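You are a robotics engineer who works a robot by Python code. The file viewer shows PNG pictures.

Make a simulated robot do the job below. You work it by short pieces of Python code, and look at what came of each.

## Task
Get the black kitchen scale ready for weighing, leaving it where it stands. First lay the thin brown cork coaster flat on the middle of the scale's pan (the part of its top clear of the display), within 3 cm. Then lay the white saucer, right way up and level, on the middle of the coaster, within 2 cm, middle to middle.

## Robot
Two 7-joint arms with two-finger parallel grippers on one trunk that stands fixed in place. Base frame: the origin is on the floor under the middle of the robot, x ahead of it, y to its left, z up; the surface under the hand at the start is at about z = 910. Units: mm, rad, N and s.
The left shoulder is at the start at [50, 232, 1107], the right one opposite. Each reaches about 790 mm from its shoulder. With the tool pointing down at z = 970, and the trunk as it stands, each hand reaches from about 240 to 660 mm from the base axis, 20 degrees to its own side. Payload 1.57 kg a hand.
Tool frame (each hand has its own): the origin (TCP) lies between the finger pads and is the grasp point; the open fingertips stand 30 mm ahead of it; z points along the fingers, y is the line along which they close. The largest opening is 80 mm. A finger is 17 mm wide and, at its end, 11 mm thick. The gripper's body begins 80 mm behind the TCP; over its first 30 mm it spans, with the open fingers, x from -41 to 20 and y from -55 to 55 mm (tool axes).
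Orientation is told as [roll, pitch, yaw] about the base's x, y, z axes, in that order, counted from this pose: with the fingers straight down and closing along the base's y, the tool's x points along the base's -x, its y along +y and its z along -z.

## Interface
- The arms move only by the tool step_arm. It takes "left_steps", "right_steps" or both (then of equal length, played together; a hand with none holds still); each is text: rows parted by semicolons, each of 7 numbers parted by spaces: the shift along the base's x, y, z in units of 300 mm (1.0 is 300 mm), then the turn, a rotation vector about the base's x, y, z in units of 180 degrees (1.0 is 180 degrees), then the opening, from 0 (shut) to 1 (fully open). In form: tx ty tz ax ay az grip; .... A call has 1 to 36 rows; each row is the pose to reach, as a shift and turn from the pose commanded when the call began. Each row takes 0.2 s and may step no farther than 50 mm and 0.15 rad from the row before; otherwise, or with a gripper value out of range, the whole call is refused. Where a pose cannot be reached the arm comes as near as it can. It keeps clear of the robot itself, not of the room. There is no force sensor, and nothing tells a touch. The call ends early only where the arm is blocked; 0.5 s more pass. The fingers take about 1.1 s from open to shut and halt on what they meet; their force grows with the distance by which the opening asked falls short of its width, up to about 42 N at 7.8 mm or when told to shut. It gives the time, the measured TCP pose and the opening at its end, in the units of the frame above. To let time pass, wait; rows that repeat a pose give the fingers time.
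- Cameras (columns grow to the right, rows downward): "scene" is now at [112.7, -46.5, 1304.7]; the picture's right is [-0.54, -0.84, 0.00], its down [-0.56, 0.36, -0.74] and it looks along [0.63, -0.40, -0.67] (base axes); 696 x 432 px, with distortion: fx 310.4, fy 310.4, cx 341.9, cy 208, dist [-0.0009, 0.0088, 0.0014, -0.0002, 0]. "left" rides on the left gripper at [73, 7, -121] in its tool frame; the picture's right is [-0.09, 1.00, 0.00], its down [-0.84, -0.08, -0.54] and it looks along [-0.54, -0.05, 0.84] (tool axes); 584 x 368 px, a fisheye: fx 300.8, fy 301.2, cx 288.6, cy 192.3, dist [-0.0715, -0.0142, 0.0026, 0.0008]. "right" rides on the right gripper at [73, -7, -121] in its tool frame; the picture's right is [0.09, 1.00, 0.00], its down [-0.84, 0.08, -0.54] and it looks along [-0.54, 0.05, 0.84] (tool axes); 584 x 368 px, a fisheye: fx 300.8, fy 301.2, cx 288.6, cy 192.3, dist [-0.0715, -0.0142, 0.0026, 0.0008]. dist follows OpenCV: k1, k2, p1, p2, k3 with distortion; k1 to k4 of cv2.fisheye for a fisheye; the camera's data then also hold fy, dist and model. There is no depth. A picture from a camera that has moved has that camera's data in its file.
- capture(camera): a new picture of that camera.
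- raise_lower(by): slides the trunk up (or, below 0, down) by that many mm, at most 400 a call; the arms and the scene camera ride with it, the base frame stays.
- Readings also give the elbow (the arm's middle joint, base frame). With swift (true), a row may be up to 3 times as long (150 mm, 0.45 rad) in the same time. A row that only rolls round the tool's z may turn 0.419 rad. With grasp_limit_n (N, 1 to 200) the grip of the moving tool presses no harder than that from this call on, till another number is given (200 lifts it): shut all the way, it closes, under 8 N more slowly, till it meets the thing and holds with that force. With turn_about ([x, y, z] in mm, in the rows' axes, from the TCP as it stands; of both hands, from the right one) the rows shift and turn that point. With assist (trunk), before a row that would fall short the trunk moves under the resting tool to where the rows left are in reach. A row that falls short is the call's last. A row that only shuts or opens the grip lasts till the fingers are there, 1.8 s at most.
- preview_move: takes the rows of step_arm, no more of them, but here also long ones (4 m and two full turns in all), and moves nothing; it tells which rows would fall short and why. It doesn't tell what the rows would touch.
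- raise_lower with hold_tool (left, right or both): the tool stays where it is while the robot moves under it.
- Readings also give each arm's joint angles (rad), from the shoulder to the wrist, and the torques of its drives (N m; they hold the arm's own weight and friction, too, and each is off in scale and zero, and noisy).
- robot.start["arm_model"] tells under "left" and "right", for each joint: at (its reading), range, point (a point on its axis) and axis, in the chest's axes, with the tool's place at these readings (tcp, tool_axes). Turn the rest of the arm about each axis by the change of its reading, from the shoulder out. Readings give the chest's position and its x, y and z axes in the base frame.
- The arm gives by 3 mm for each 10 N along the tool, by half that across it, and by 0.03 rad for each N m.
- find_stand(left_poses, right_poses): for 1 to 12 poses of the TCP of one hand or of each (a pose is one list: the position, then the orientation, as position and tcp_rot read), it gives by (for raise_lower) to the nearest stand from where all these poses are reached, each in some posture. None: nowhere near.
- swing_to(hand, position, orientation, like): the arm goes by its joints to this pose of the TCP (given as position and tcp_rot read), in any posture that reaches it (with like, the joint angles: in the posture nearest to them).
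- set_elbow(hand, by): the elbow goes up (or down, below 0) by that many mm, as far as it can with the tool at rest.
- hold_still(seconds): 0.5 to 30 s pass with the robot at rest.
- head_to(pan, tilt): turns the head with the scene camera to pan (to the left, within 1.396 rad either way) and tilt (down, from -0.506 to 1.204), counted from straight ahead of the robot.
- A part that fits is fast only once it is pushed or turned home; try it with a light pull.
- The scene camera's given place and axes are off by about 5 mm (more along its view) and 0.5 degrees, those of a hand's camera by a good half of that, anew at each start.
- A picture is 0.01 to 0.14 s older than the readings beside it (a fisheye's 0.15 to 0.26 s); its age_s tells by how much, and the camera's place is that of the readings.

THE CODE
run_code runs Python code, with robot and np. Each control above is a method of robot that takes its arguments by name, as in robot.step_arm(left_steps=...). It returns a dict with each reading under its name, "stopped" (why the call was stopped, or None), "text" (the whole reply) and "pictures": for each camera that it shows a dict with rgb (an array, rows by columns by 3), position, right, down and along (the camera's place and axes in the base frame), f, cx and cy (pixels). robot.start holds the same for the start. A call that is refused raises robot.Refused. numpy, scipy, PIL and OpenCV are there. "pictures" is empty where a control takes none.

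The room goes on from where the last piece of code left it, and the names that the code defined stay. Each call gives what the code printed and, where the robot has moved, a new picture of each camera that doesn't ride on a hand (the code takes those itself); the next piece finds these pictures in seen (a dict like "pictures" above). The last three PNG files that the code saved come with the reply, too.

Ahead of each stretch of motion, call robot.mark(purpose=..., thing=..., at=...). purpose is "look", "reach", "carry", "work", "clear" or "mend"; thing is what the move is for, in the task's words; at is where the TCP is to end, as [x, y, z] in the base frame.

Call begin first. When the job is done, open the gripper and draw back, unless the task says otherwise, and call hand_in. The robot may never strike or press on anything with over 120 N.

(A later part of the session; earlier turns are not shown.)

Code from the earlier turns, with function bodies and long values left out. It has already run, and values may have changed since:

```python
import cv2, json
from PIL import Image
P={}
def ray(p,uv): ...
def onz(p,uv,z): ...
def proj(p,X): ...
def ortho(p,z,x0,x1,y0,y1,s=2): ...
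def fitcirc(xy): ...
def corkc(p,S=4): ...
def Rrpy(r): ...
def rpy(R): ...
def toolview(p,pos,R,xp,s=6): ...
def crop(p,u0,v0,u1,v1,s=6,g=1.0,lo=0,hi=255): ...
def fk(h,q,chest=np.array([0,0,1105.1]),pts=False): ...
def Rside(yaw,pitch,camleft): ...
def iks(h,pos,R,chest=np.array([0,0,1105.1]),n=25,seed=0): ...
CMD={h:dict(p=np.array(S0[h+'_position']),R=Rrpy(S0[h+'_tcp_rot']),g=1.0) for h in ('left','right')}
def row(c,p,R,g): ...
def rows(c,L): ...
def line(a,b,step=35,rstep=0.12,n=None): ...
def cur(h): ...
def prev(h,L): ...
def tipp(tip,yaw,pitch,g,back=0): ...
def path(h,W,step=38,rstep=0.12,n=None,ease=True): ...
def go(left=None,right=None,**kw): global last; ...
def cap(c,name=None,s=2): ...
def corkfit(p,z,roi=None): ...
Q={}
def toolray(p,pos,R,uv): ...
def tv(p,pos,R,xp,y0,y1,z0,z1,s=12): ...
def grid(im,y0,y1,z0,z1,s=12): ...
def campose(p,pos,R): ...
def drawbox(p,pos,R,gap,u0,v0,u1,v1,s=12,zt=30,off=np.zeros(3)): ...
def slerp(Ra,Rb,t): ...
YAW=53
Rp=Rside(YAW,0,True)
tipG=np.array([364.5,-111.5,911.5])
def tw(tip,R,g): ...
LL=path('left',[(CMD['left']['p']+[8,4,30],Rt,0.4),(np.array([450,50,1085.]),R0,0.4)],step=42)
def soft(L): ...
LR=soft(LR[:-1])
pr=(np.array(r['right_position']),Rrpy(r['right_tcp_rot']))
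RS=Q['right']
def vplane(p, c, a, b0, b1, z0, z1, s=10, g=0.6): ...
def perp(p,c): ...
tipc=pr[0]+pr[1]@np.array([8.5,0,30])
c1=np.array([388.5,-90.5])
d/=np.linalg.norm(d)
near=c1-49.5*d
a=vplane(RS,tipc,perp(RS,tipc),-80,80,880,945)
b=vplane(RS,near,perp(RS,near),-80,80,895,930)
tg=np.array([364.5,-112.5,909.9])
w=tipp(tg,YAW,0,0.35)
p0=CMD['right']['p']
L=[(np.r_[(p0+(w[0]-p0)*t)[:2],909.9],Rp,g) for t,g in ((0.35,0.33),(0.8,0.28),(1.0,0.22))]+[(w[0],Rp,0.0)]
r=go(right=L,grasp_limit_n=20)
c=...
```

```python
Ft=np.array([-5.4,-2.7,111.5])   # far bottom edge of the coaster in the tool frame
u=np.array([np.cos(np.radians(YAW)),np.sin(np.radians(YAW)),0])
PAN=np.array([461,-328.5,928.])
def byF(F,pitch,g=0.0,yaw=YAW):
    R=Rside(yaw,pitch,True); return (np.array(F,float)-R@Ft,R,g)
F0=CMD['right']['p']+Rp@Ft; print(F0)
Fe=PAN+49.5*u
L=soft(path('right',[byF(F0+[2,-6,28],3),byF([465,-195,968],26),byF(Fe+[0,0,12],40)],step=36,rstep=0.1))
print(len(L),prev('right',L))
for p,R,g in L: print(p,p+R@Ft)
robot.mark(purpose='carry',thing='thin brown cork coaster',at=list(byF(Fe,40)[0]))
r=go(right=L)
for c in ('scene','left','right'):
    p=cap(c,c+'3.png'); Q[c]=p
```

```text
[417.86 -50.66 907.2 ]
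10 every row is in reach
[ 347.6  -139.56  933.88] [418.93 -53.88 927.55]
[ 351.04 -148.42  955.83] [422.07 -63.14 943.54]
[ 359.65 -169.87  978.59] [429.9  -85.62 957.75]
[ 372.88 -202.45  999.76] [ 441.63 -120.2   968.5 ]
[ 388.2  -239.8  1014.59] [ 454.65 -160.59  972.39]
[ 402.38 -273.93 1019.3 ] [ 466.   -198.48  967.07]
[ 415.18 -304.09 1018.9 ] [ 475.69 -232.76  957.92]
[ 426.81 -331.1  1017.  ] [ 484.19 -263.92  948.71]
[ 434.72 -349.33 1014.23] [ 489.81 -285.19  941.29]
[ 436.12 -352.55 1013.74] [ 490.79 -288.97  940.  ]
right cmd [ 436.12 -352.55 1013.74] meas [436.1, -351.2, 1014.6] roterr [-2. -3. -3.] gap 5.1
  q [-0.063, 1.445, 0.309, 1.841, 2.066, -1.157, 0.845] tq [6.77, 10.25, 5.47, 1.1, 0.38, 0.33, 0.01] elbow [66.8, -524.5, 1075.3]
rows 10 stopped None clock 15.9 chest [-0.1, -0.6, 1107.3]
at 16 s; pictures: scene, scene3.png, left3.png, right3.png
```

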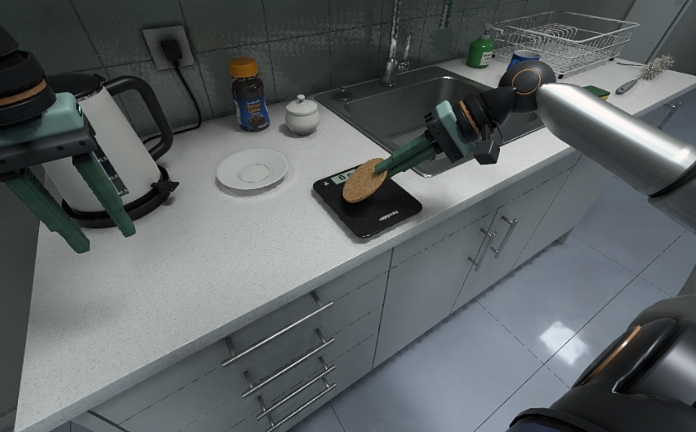

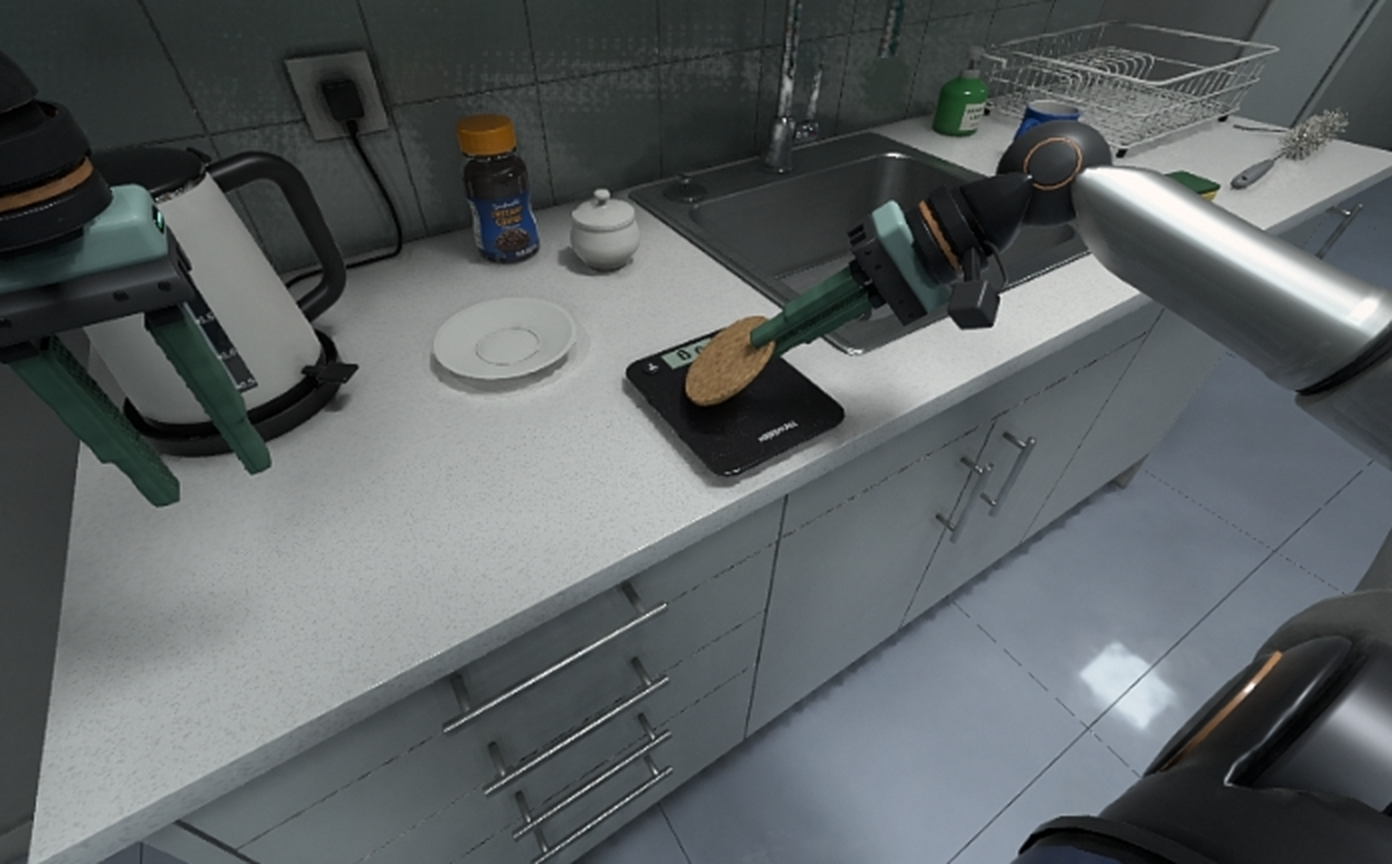

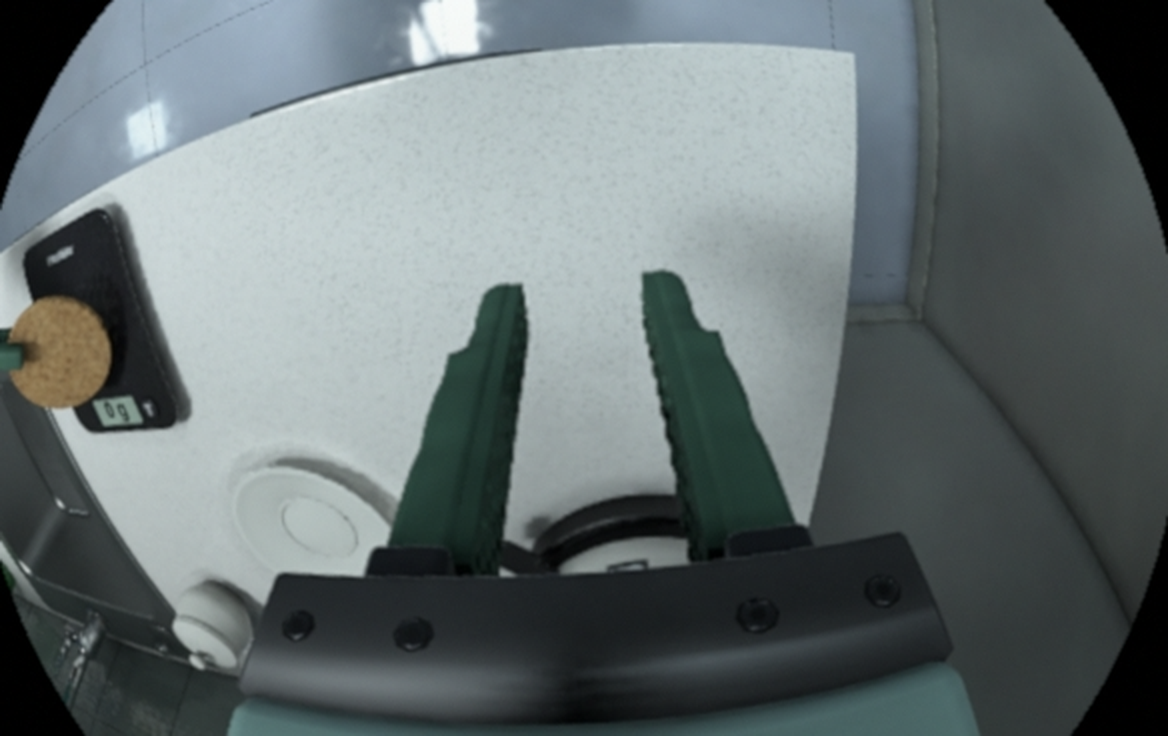

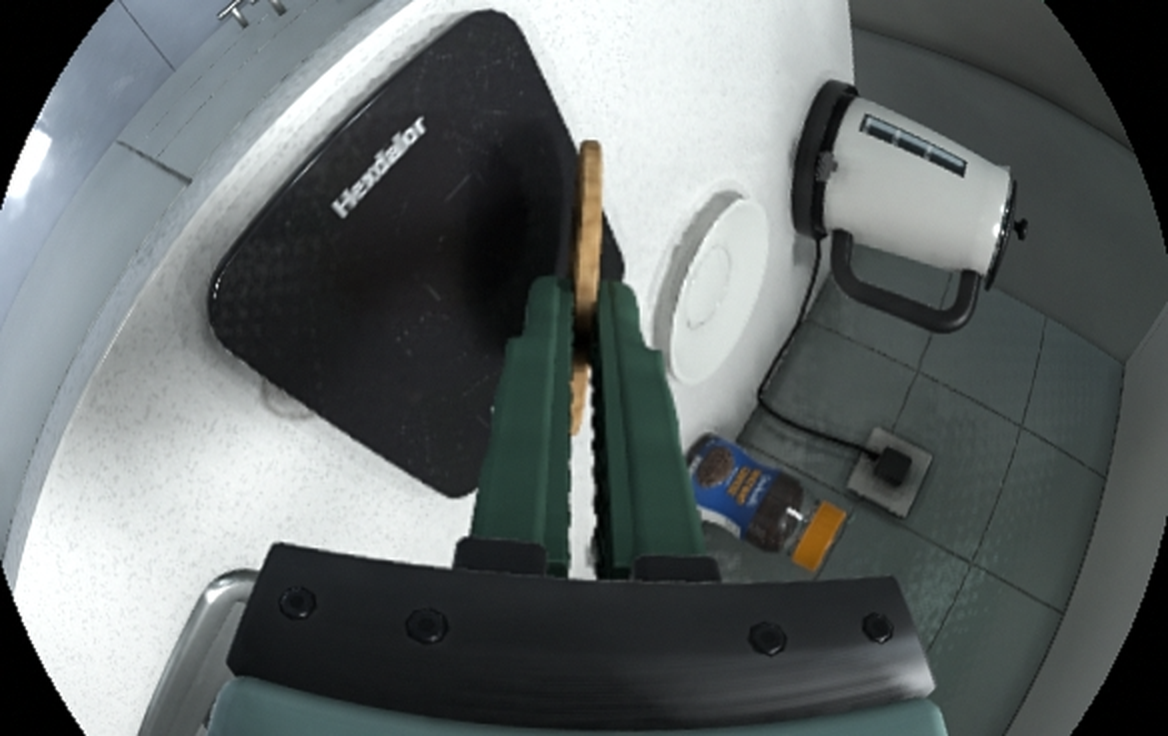

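```python
pr=(np.array(r['right_position']),Rrpy(r['right_tcp_rot']))
RA=Q['right']; print(RA['position'],campose(RA,*pr)[0])
def orthog(p,z,x0,x1,y0,y1,s=2):
    xs=np.arange(x1,x0,-1/s); ys=np.arange(y1,y0,-1/s); Y,X=np.meshgrid(ys,xs)
    uv=proj(p,np.stack([X.ravel(),Y.ravel(),np.full(X.size,z)],1)).astype(np.float32).reshape(X.shape+(2,))
    return cv2.remap(p['rgb'].mean(2).astype(np.float32),uv[...,0],uv[...,1],cv2.INTER_CUBIC),xs,ys
def edge_y(p,z,x,ya,yb):
    g,xs,ys=orthog(p,z,x-6,x+6,ya,yb,8); g=g.mean(0); d=np.abs(np.gradient(cv2.GaussianBlur(g[None],(0,0),3)[0])); return ys[np.argmax(d)]
def edge_x(p,z,y,xa,xb):
    g,xs,ys=orthog(p,z,xa,xb,y-6,y+6,8); g=g.mean(1); d=np.abs(np.gradient(cv2.GaussianBlur(g[None],(0,0),3)[0])); return xs[np.argmax(d)]
def logo(p,z):
    g,xs,ys=orthog(p,z,397,425,-365,-290,4); w=np.clip(g-np.percentile(g,60)-0.25*(g.max()-np.percentile(g,60)),0,None)
    my=(w.sum(0)@ys)/w.sum(); mx=(w.sum(1)@xs)/w.sum(); return np.array([mx,my,np.sqrt((w.sum(0)@(ys-my)**2)/w.sum())])
for nm,p in (('R0',P['right']),('RA',RA),('L0',P['left']),('Lnow',Q['left']),('S0',P['scene'])):
    for z in (924,928,932):
        print(nm,z,'left',edge_y(p,z,430,-265,-245),'right',edge_y(p,z,450,-415,-390),'front',edge_x(p,z,-330,381,398),'far',edge_x(p,z,-290,555,575),'logo',logo(p,z))
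Image.fromarray(np.hstack([ortho(p,928,360,590,-430,-230,3.5) for p in (P['right'],RA)])).save('o.png')
def overlay(p,pts,name,s=3):
    im=cv2.resize(p['rgb'],None,fx=s,fy=s,interpolation=cv2.INTER_CUBIC)
    for w in proj(p,pts): cv2.circle(im,tuple(int(t) for t in (w+0.5)*s),1,(255,0,0),-1)
    return im
an=np.linspace(0,2*np.pi,60); ring=np.stack([-5.4+49.5*np.cos(an),np.full(60,2.7),62+49.5*np.sin(an)],1)@pr[1].T+pr[0]
a=overlay(Q['scene'],ring+[-3.3,-3.7,0],None,6)[140*6:230*6,320*6:410*6]; b=overlay(Q['left'],ring,None,6)[130*6:220*6,0:90*6]
Image.fromarray(np.hstack([a,b])).save('c1.png')
```

```text
[ 318.8 -385.  1087.4] [  72.8    -6.9  -121.87]
R0 924 left -252.75 right -402.375 front 388.125 far 567.125 logo [ 408.32 -328.81   11.62]
R0 928 left -254.125 right -402.125 front 388.125 far 565.125 logo [ 408.04 -329.4    11.49]
R0 932 left -255.625 right -401.875 front 388.0 far 563.0 logo [ 407.77 -329.97   11.37]
RA 924 left -253.375 right -404.0 front 390.0 far 556.125 logo [ 412.53 -326.85   11.5 ]
RA 928 left -256.625 right -403.5 front 388.25 far 556.125 logo [ 410.24 -328.28   11.22]
RA 932 left -259.875 right -403.125 front 386.625 far 563.0 logo [ 407.94 -329.71   10.94]
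L0 924 left -246.0 right -406.125 front 389.25 far 568.25 logo [ 408.99 -336.06   11.71]
L0 928 left -251.875 right -400.75 front 389.375 far 565.875 logo [ 408.84 -331.28   11.55]
L0 932 left -248.0 right -395.25 front 389.5 far 563.75 logo [ 408.69 -326.49   11.39]
Lnow 924 left -245.75 right -413.875 front 389.0 far 566.875 logo [ 408.9  -330.22   10.9 ]
Lnow 928 left -249.5 right -408.25 front 388.75 far 564.0 logo [ 408.44 -324.79   10.75]
Lnow 932 left -245.875 right -401.125 front 388.625 far 561.125 logo [ 407.97 -319.38   10.62]
S0 924 left -256.25 right -407.125 front 384.5 far 567.75 logo [ 408.13 -335.29   11.65]
S0 928 left -254.0 right -403.375 front 382.0 far 562.75 logo [ 405.03 -332.26   11.53]
S0 932 left -251.625 right -399.5 front 397.375 far 557.75 logo [ 401.93 -329.22   11.4 ]
at 16 s; pictures: o.png, c1.png
```

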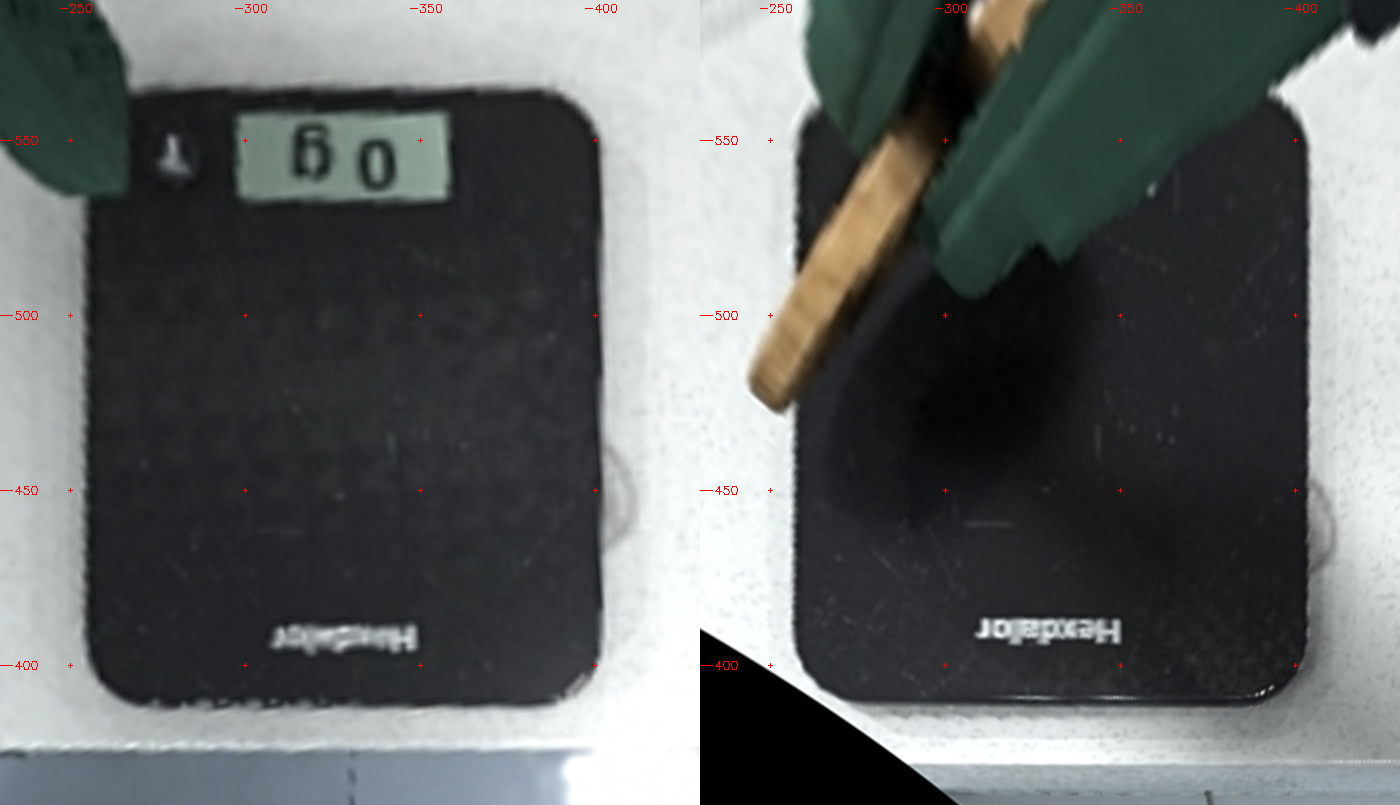

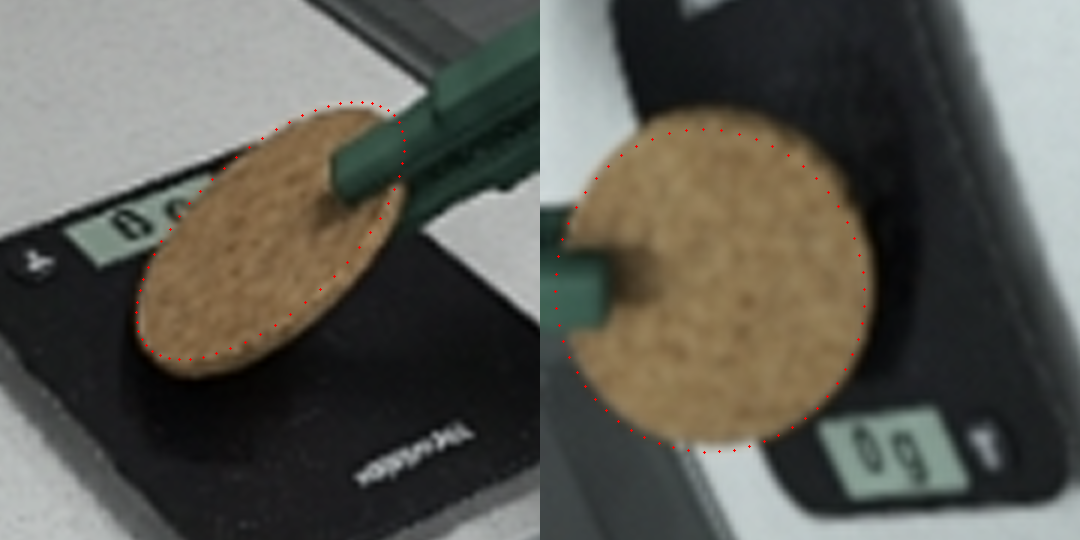

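```python
PAN=np.array([461,-329,927.])
Fe=PAN+49.5*u+[1.5,-2.0,0]
th=np.radians(40); R40=Rside(YAW,40,True); G=22/80
wA=byF(Fe+[0,0,0.3],40)
lat=-R40[:,0]*Ft[0]
def byT(s,h,gap=22):
    T=Fe+lat+s*u+[0,0,h]
    return (T-R40@np.array([0,-gap/2,30]),R40,gap/80)
def arc(phi,a):
    ph=np.radians(phi); return byT(-99*np.cos(ph)+a*np.cos(th),99*np.sin(ph)-a*np.sin(th))
p0=CMD['right']['p']
L=[(p0+(wA[0]-p0)*0.7,R40,0.0),wA,(wA[0],R40,G),arc(29,15.5),arc(21,13.5),arc(14.5,11.5),arc(10.7,10),byT(-96,11.9),byT(-105,11.9),byT(-114,13)]
for p,R,g in L: print(p,g,'finger low',(p+R@np.array([0,-max(g*40,2.7)-11,30]))[2].round(1))
print(prev('right',L))
robot.mark(purpose='carry',thing='thin brown cork coaster',at=list(L[-1][0]))
r=go(right=L)
for c in ('scene','left','right'):
    p=cap(c,c+'3.png'); Q[c]=p
    try: print(c,p['age_s'],corkfit(p,932.5))
    except Exception as e: print(c,e)
```

```text
[ 437.17 -354.3  1004.85] 0.0 finger low 975.1
[ 437.62 -355.05 1001.04] 0.0 finger low 971.3
[ 437.62 -355.05 1001.04] 0.275 finger low 964.9
[ 433.44 -360.59  992.74] 0.275 finger low 956.6
[ 429.   -366.48  981.51] 0.275 finger low 945.4
[ 426.02 -370.44  972.11] 0.275 finger low 936.0
[ 424.47 -372.5   966.66] 0.275 finger low 930.5
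[ 420.63 -377.59  966.61] 0.275 finger low 930.5
[ 415.21 -384.78  966.61] 0.275 finger low 930.5
[ 409.8  -391.97  967.71] 0.275 finger low 931.6
every row is in reach
right cmd [ 409.8  -391.97  967.71] meas [409.4, -391.7, 968.2] roterr [ 3. -2. -3.] gap 21.9
  q [-0.243, 1.196, 0.562, 1.81, 1.923, -1.342, 0.73] tq [5.93, 11.1, 4.46, 1.94, 0.6, 0.26, -0.02] elbow [44.1, -511.0, 1010.3]
rows 10 stopped None clock 18.5 chest [-0.1, -0.6, 1107.3]
scene 0.032 (array([ 458.71, -333.43]), np.float64(51.44), np.float64(0.37), np.float64(0.68))
left 0.223 (array([ 461.1, -328.9]), np.float64(51.65), np.float64(0.36), np.float64(0.63))
right 0.227 (array([ 466.12, -332.68]), np.float64(52.01), np.float64(0.32), np.float64(0.4))
at 19 s; pictures: scene, scene3.png, left3.png, right3.png
```

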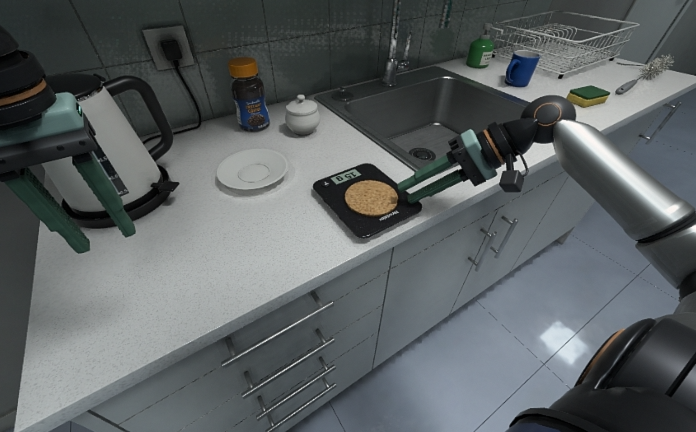

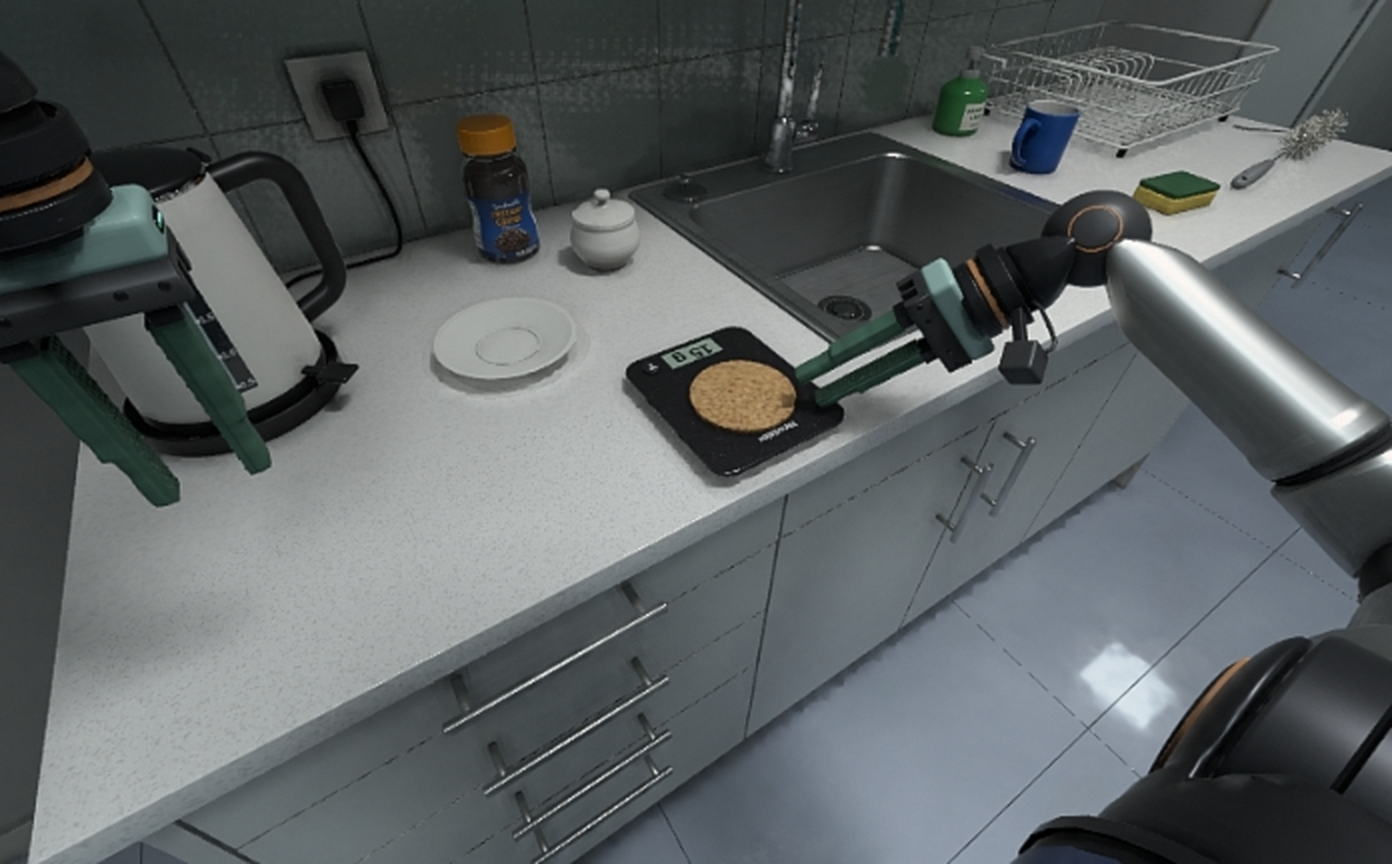

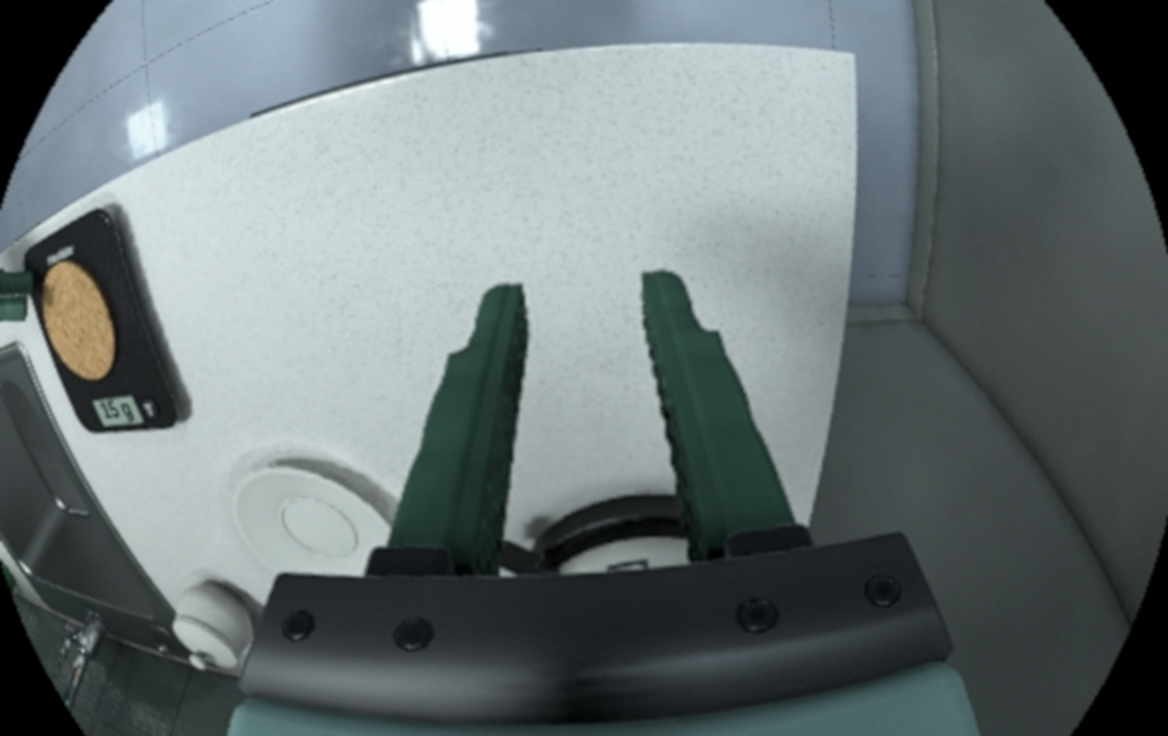

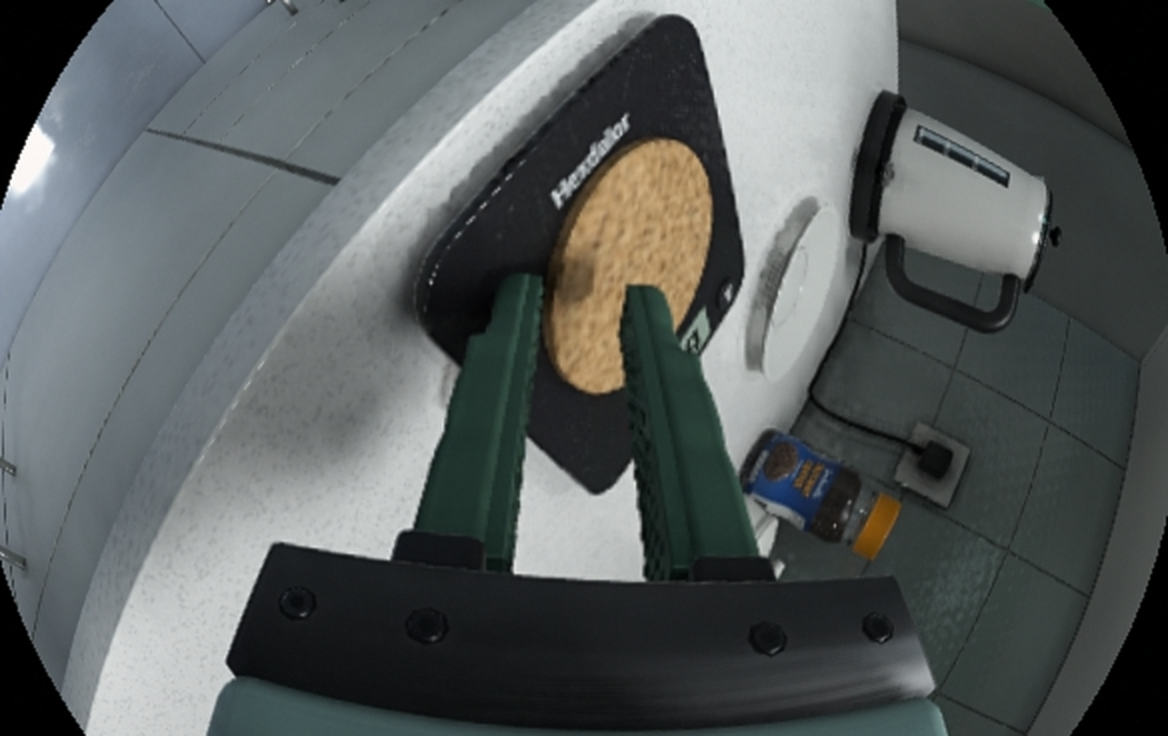

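```python
RB=Q['right']
def ringpts(c,R,z,n=48):
    an=np.linspace(0,2*np.pi,n,endpoint=False); return np.stack([c[0]+R*np.cos(an),c[1]+R*np.sin(an),np.full(n,z)],1)
def showring(p,pts,size=520,lo=None):
    uv=proj(p,pts); c=(uv.min(0)+uv.max(0))/2; h=(uv.max(0)-uv.min(0)).max()/2+8; s=size/(2*h)
    M=np.array([[s,0,size/2-s*c[0]],[0,s,size/2-s*c[1]]])
    im=cv2.warpAffine(p['rgb'],M,(size,size),flags=cv2.INTER_CUBIC).astype(float)
    a,b=np.percentile(im,[12,99.5]); a=max(a,b*0.5); im=(np.clip((im-a)/(b-a),0,1)*255).astype(np.uint8).copy()
    for w in uv: cv2.circle(im,tuple(int(round(t)) for t in M@np.r_[w,1]),1,(255,0,0),-1)
    return im
pts=ringpts([676,-179],73,929.5)
vs=[Q['scene'],Q['left'],P['right'],RA,RB,RS]
ims=[showring(p,pts) for p in vs]
Image.fromarray(np.vstack([np.hstack(ims[:3]),np.hstack(ims[3:])])).save('c1.png')
Image.fromarray(np.hstack([ortho(p,930,370,590,-430,-230,2.6) for p in (Q['scene'],Q['left'],RB)])).save('o.png')
```

```text
at 19 s; pictures: c1.png, o.png
```

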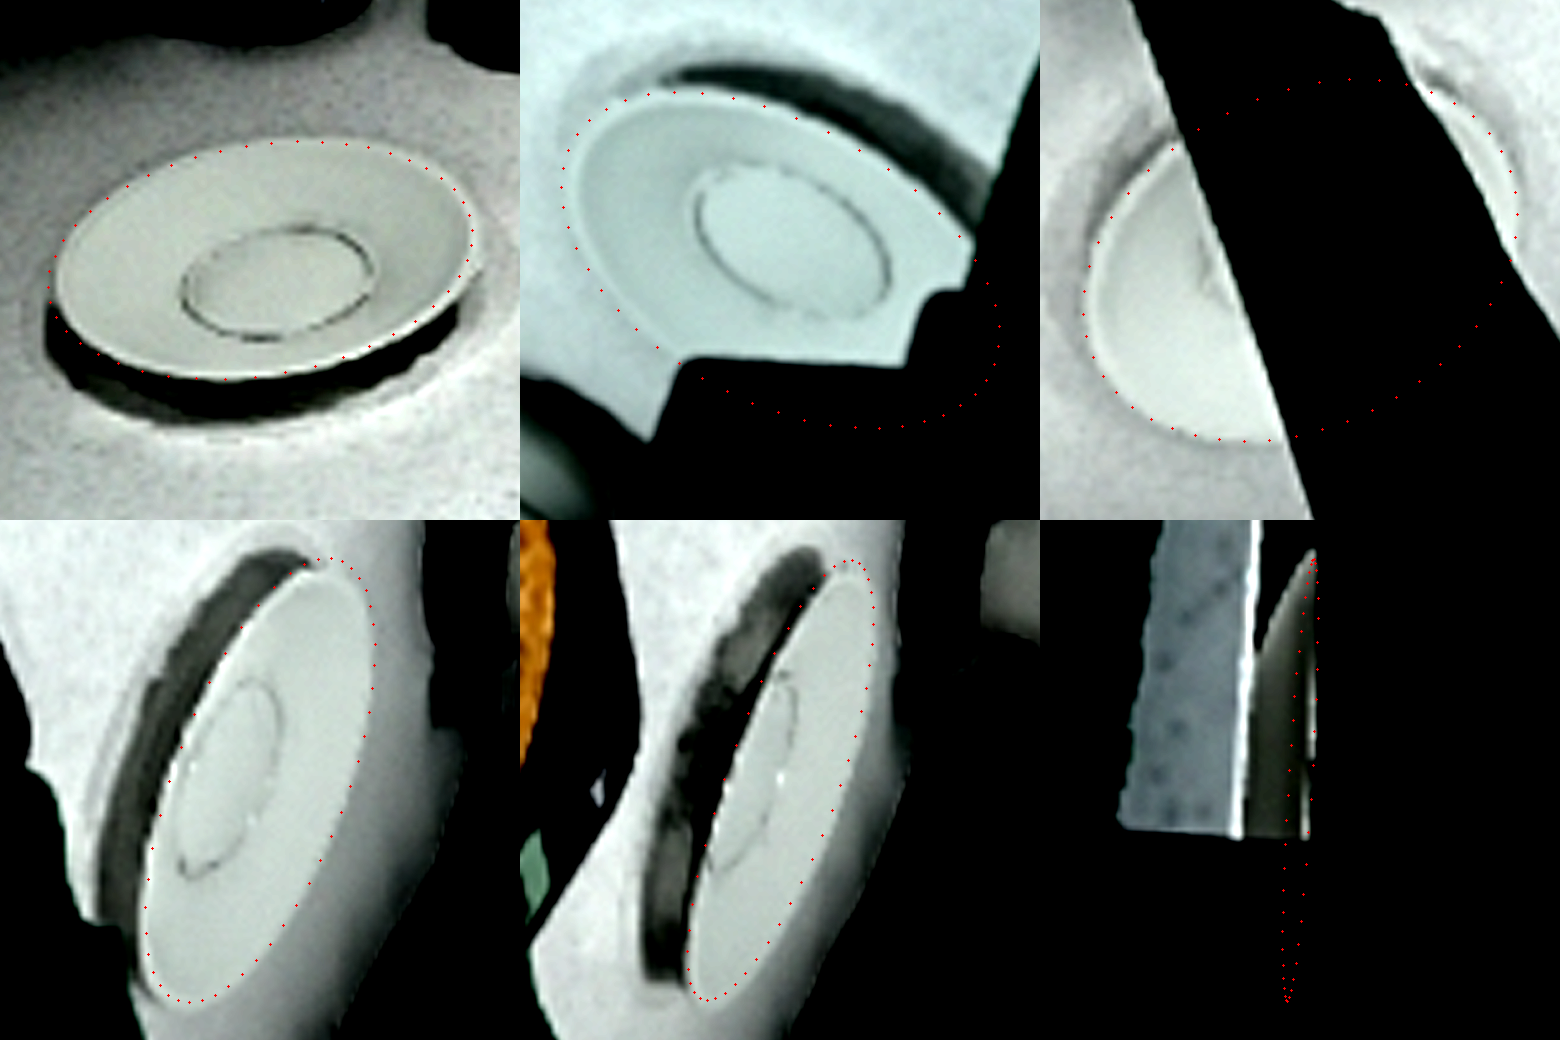

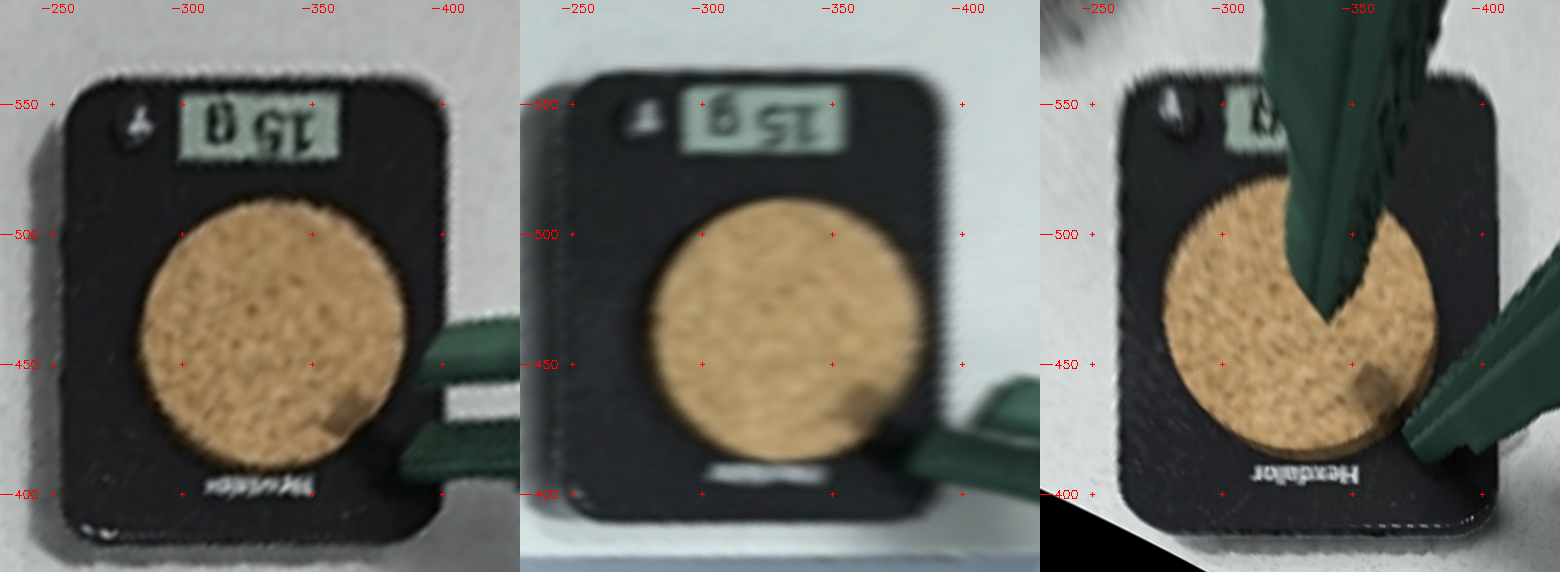

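```python
SC=np.array([676,-179.]); YS=5; PS=23
def byTs(c,yaw,pitch,rad,z,gap):
    R=Rside(yaw,pitch,True); uu=np.array([np.cos(np.radians(yaw)),np.sin(np.radians(yaw))])
    T=np.r_[np.array(c)[:2]-rad*uu,z]
    return (T-R@np.array([0,-gap/2,30]),R,gap/80)
def low(w):
    p,R,g=w; return p+R@np.array([0,-g*40-11,30])
pre=byTs(SC,YS,PS,92,925,22)
W=[(CMD['right']['p']+[4,2,24],Rside(50,39,True),G),byTs([510,-262],25,31,0,972,22),byTs(SC,YS+3,PS+2,112,942,22),pre]
L=path('right',W,step=36,rstep=0.11)
(p0,Ra,g0),(p1,Rb,g1)=L[-2],L[-1]
L=L[:-1]+[(p0+(p1-p0)*0.93,slerp(Ra,Rb,0.93),g1),L[-1]]
print(len(L),prev('right',L))
for w in L: print(low(w), w[0]+w[1]@np.array([-41,-50,-80]))
grasp=byTs(SC,YS,PS,60,920.6,18)
robot.mark(purpose='reach',thing='white saucer',at=list(grasp[0]))
r=go(right=L)
for c in ('scene','left','right'):
    p=cap(c,c+'3.png'); Q[c]=p
```

```text
11 every row is in reach
[ 419.19 -383.07  954.99] [ 385.07 -488.56 1002.66]
[ 428.63 -374.31  957.79] [ 386.52 -477.9  1003.19]
[ 445.4  -351.53  959.78] [ 393.12 -451.7  1002.17]
[ 467.75 -318.19  961.26] [ 404.07 -413.08 1000.06]
[ 491.67 -282.63  962.21] [ 416.71 -370.52  997.16]
[ 512.47 -253.88  961.87] [ 427.48 -333.68  993.09]
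[ 530.34 -227.26  953.93] [ 436.35 -297.76  981.49]
[ 547.29 -205.92  941.66] [ 446.34 -267.58  965.56]
[ 564.01 -193.31  929.38] [ 458.51 -248.25  949.77]
[ 578.95 -187.81  915.89] [ 470.93 -238.73  933.32]
[ 580.07 -187.39  914.87] [ 471.87 -238.02  932.08]
right cmd [ 561.12 -189.05  946.85] meas [561.8, -188.3, 946.4] roterr [-3. -1.  1.] gap 21.9
  q [0.473, 0.508, -0.48, 2.075, 0.105, -1.192, 2.183] tq [12.59, 2.35, 3.11, 3.73, -0.61, 0.44, -0.14] elbow [183.6, -365.5, 882.7]
rows 11 stopped None clock 21.7 chest [-0.0, -0.6, 1107.5]
at 22 s; pictures: scene, scene3.png, left3.png, right3.png
```

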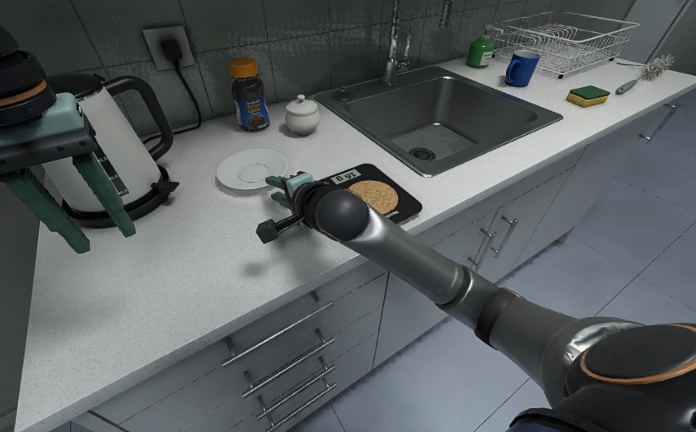

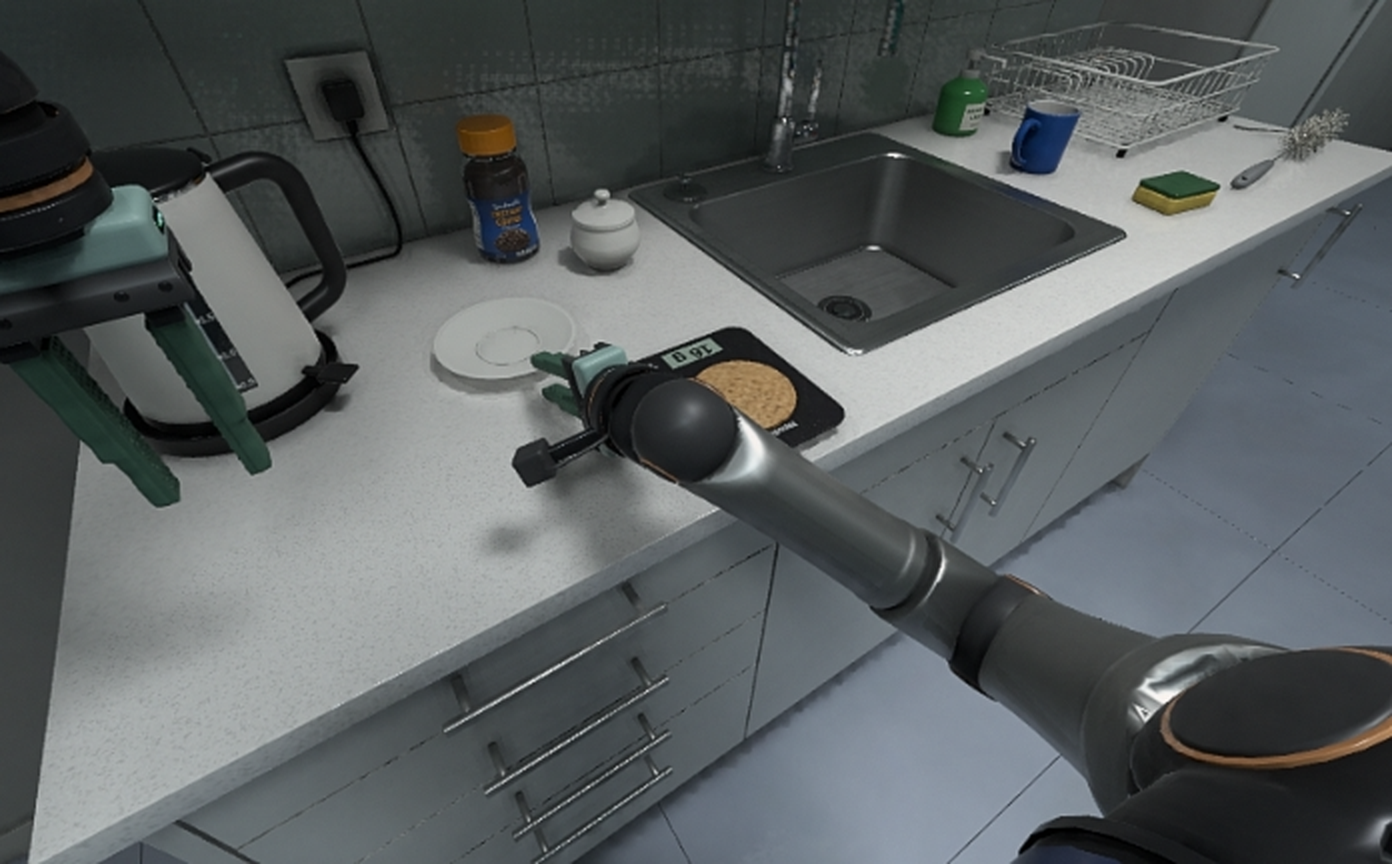

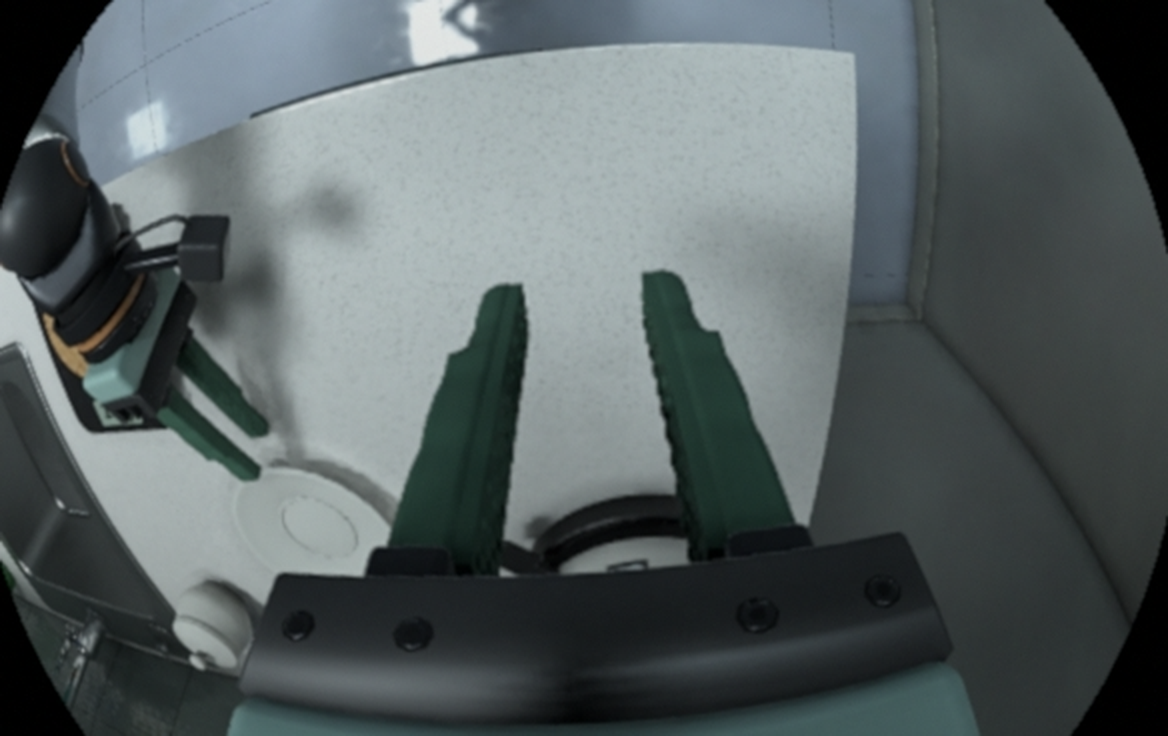

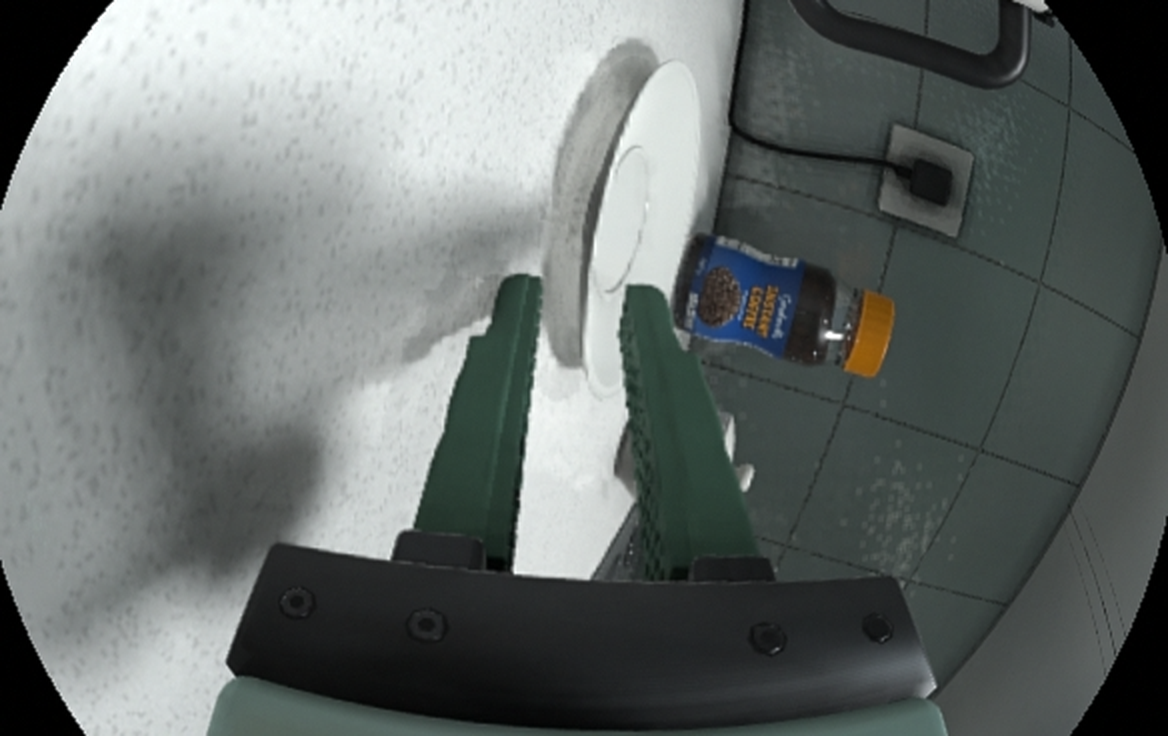

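```python
pr=(np.array(r['right_position']),Rrpy(r['right_tcp_rot']))
RC=Q['right']; print(RC['position'],campose(RC,*pr)[0])
im=crop(RC,240,15,380,215,6,1.6,60,255).copy()
for w in proj(RC,ringpts([676,-179],73,929.5,72)): cv2.circle(im,tuple(int(t) for t in (w-[240,15]+0.5)*6),1,(255,0,0),-1)
for w in proj(RC,ringpts([676,-179],32,915,36)): cv2.circle(im,tuple(int(t) for t in (w-[240,15]+0.5)*6),1,(0,0,255),-1)
for sg in (1,-1):
    for w in proj(RC,np.array([[8.5,sg*11,30],[8.5,sg*22,30],[-8.5,sg*11,30],[8.5,sg*11,0]])@pr[1].T+pr[0]): cv2.circle(im,tuple(int(t) for t in (w-[240,15]+0.5)*6),3,(255,255,0),-1)
im2=crop(RC,240,15,380,215,6,2.0,120,255)
Image.fromarray(np.hstack([im,im2])).save('c1.png')
Image.fromarray(np.hstack([ortho(RC,929.5,580,770,-270,-90,4),ortho(RC,915,580,770,-270,-90,4)])).save('o.png')
```

```text
[ 440.9 -124.5  988.6] [  74.03   -5.74 -122.29]
at 22 s; pictures: c1.png, o.png
```

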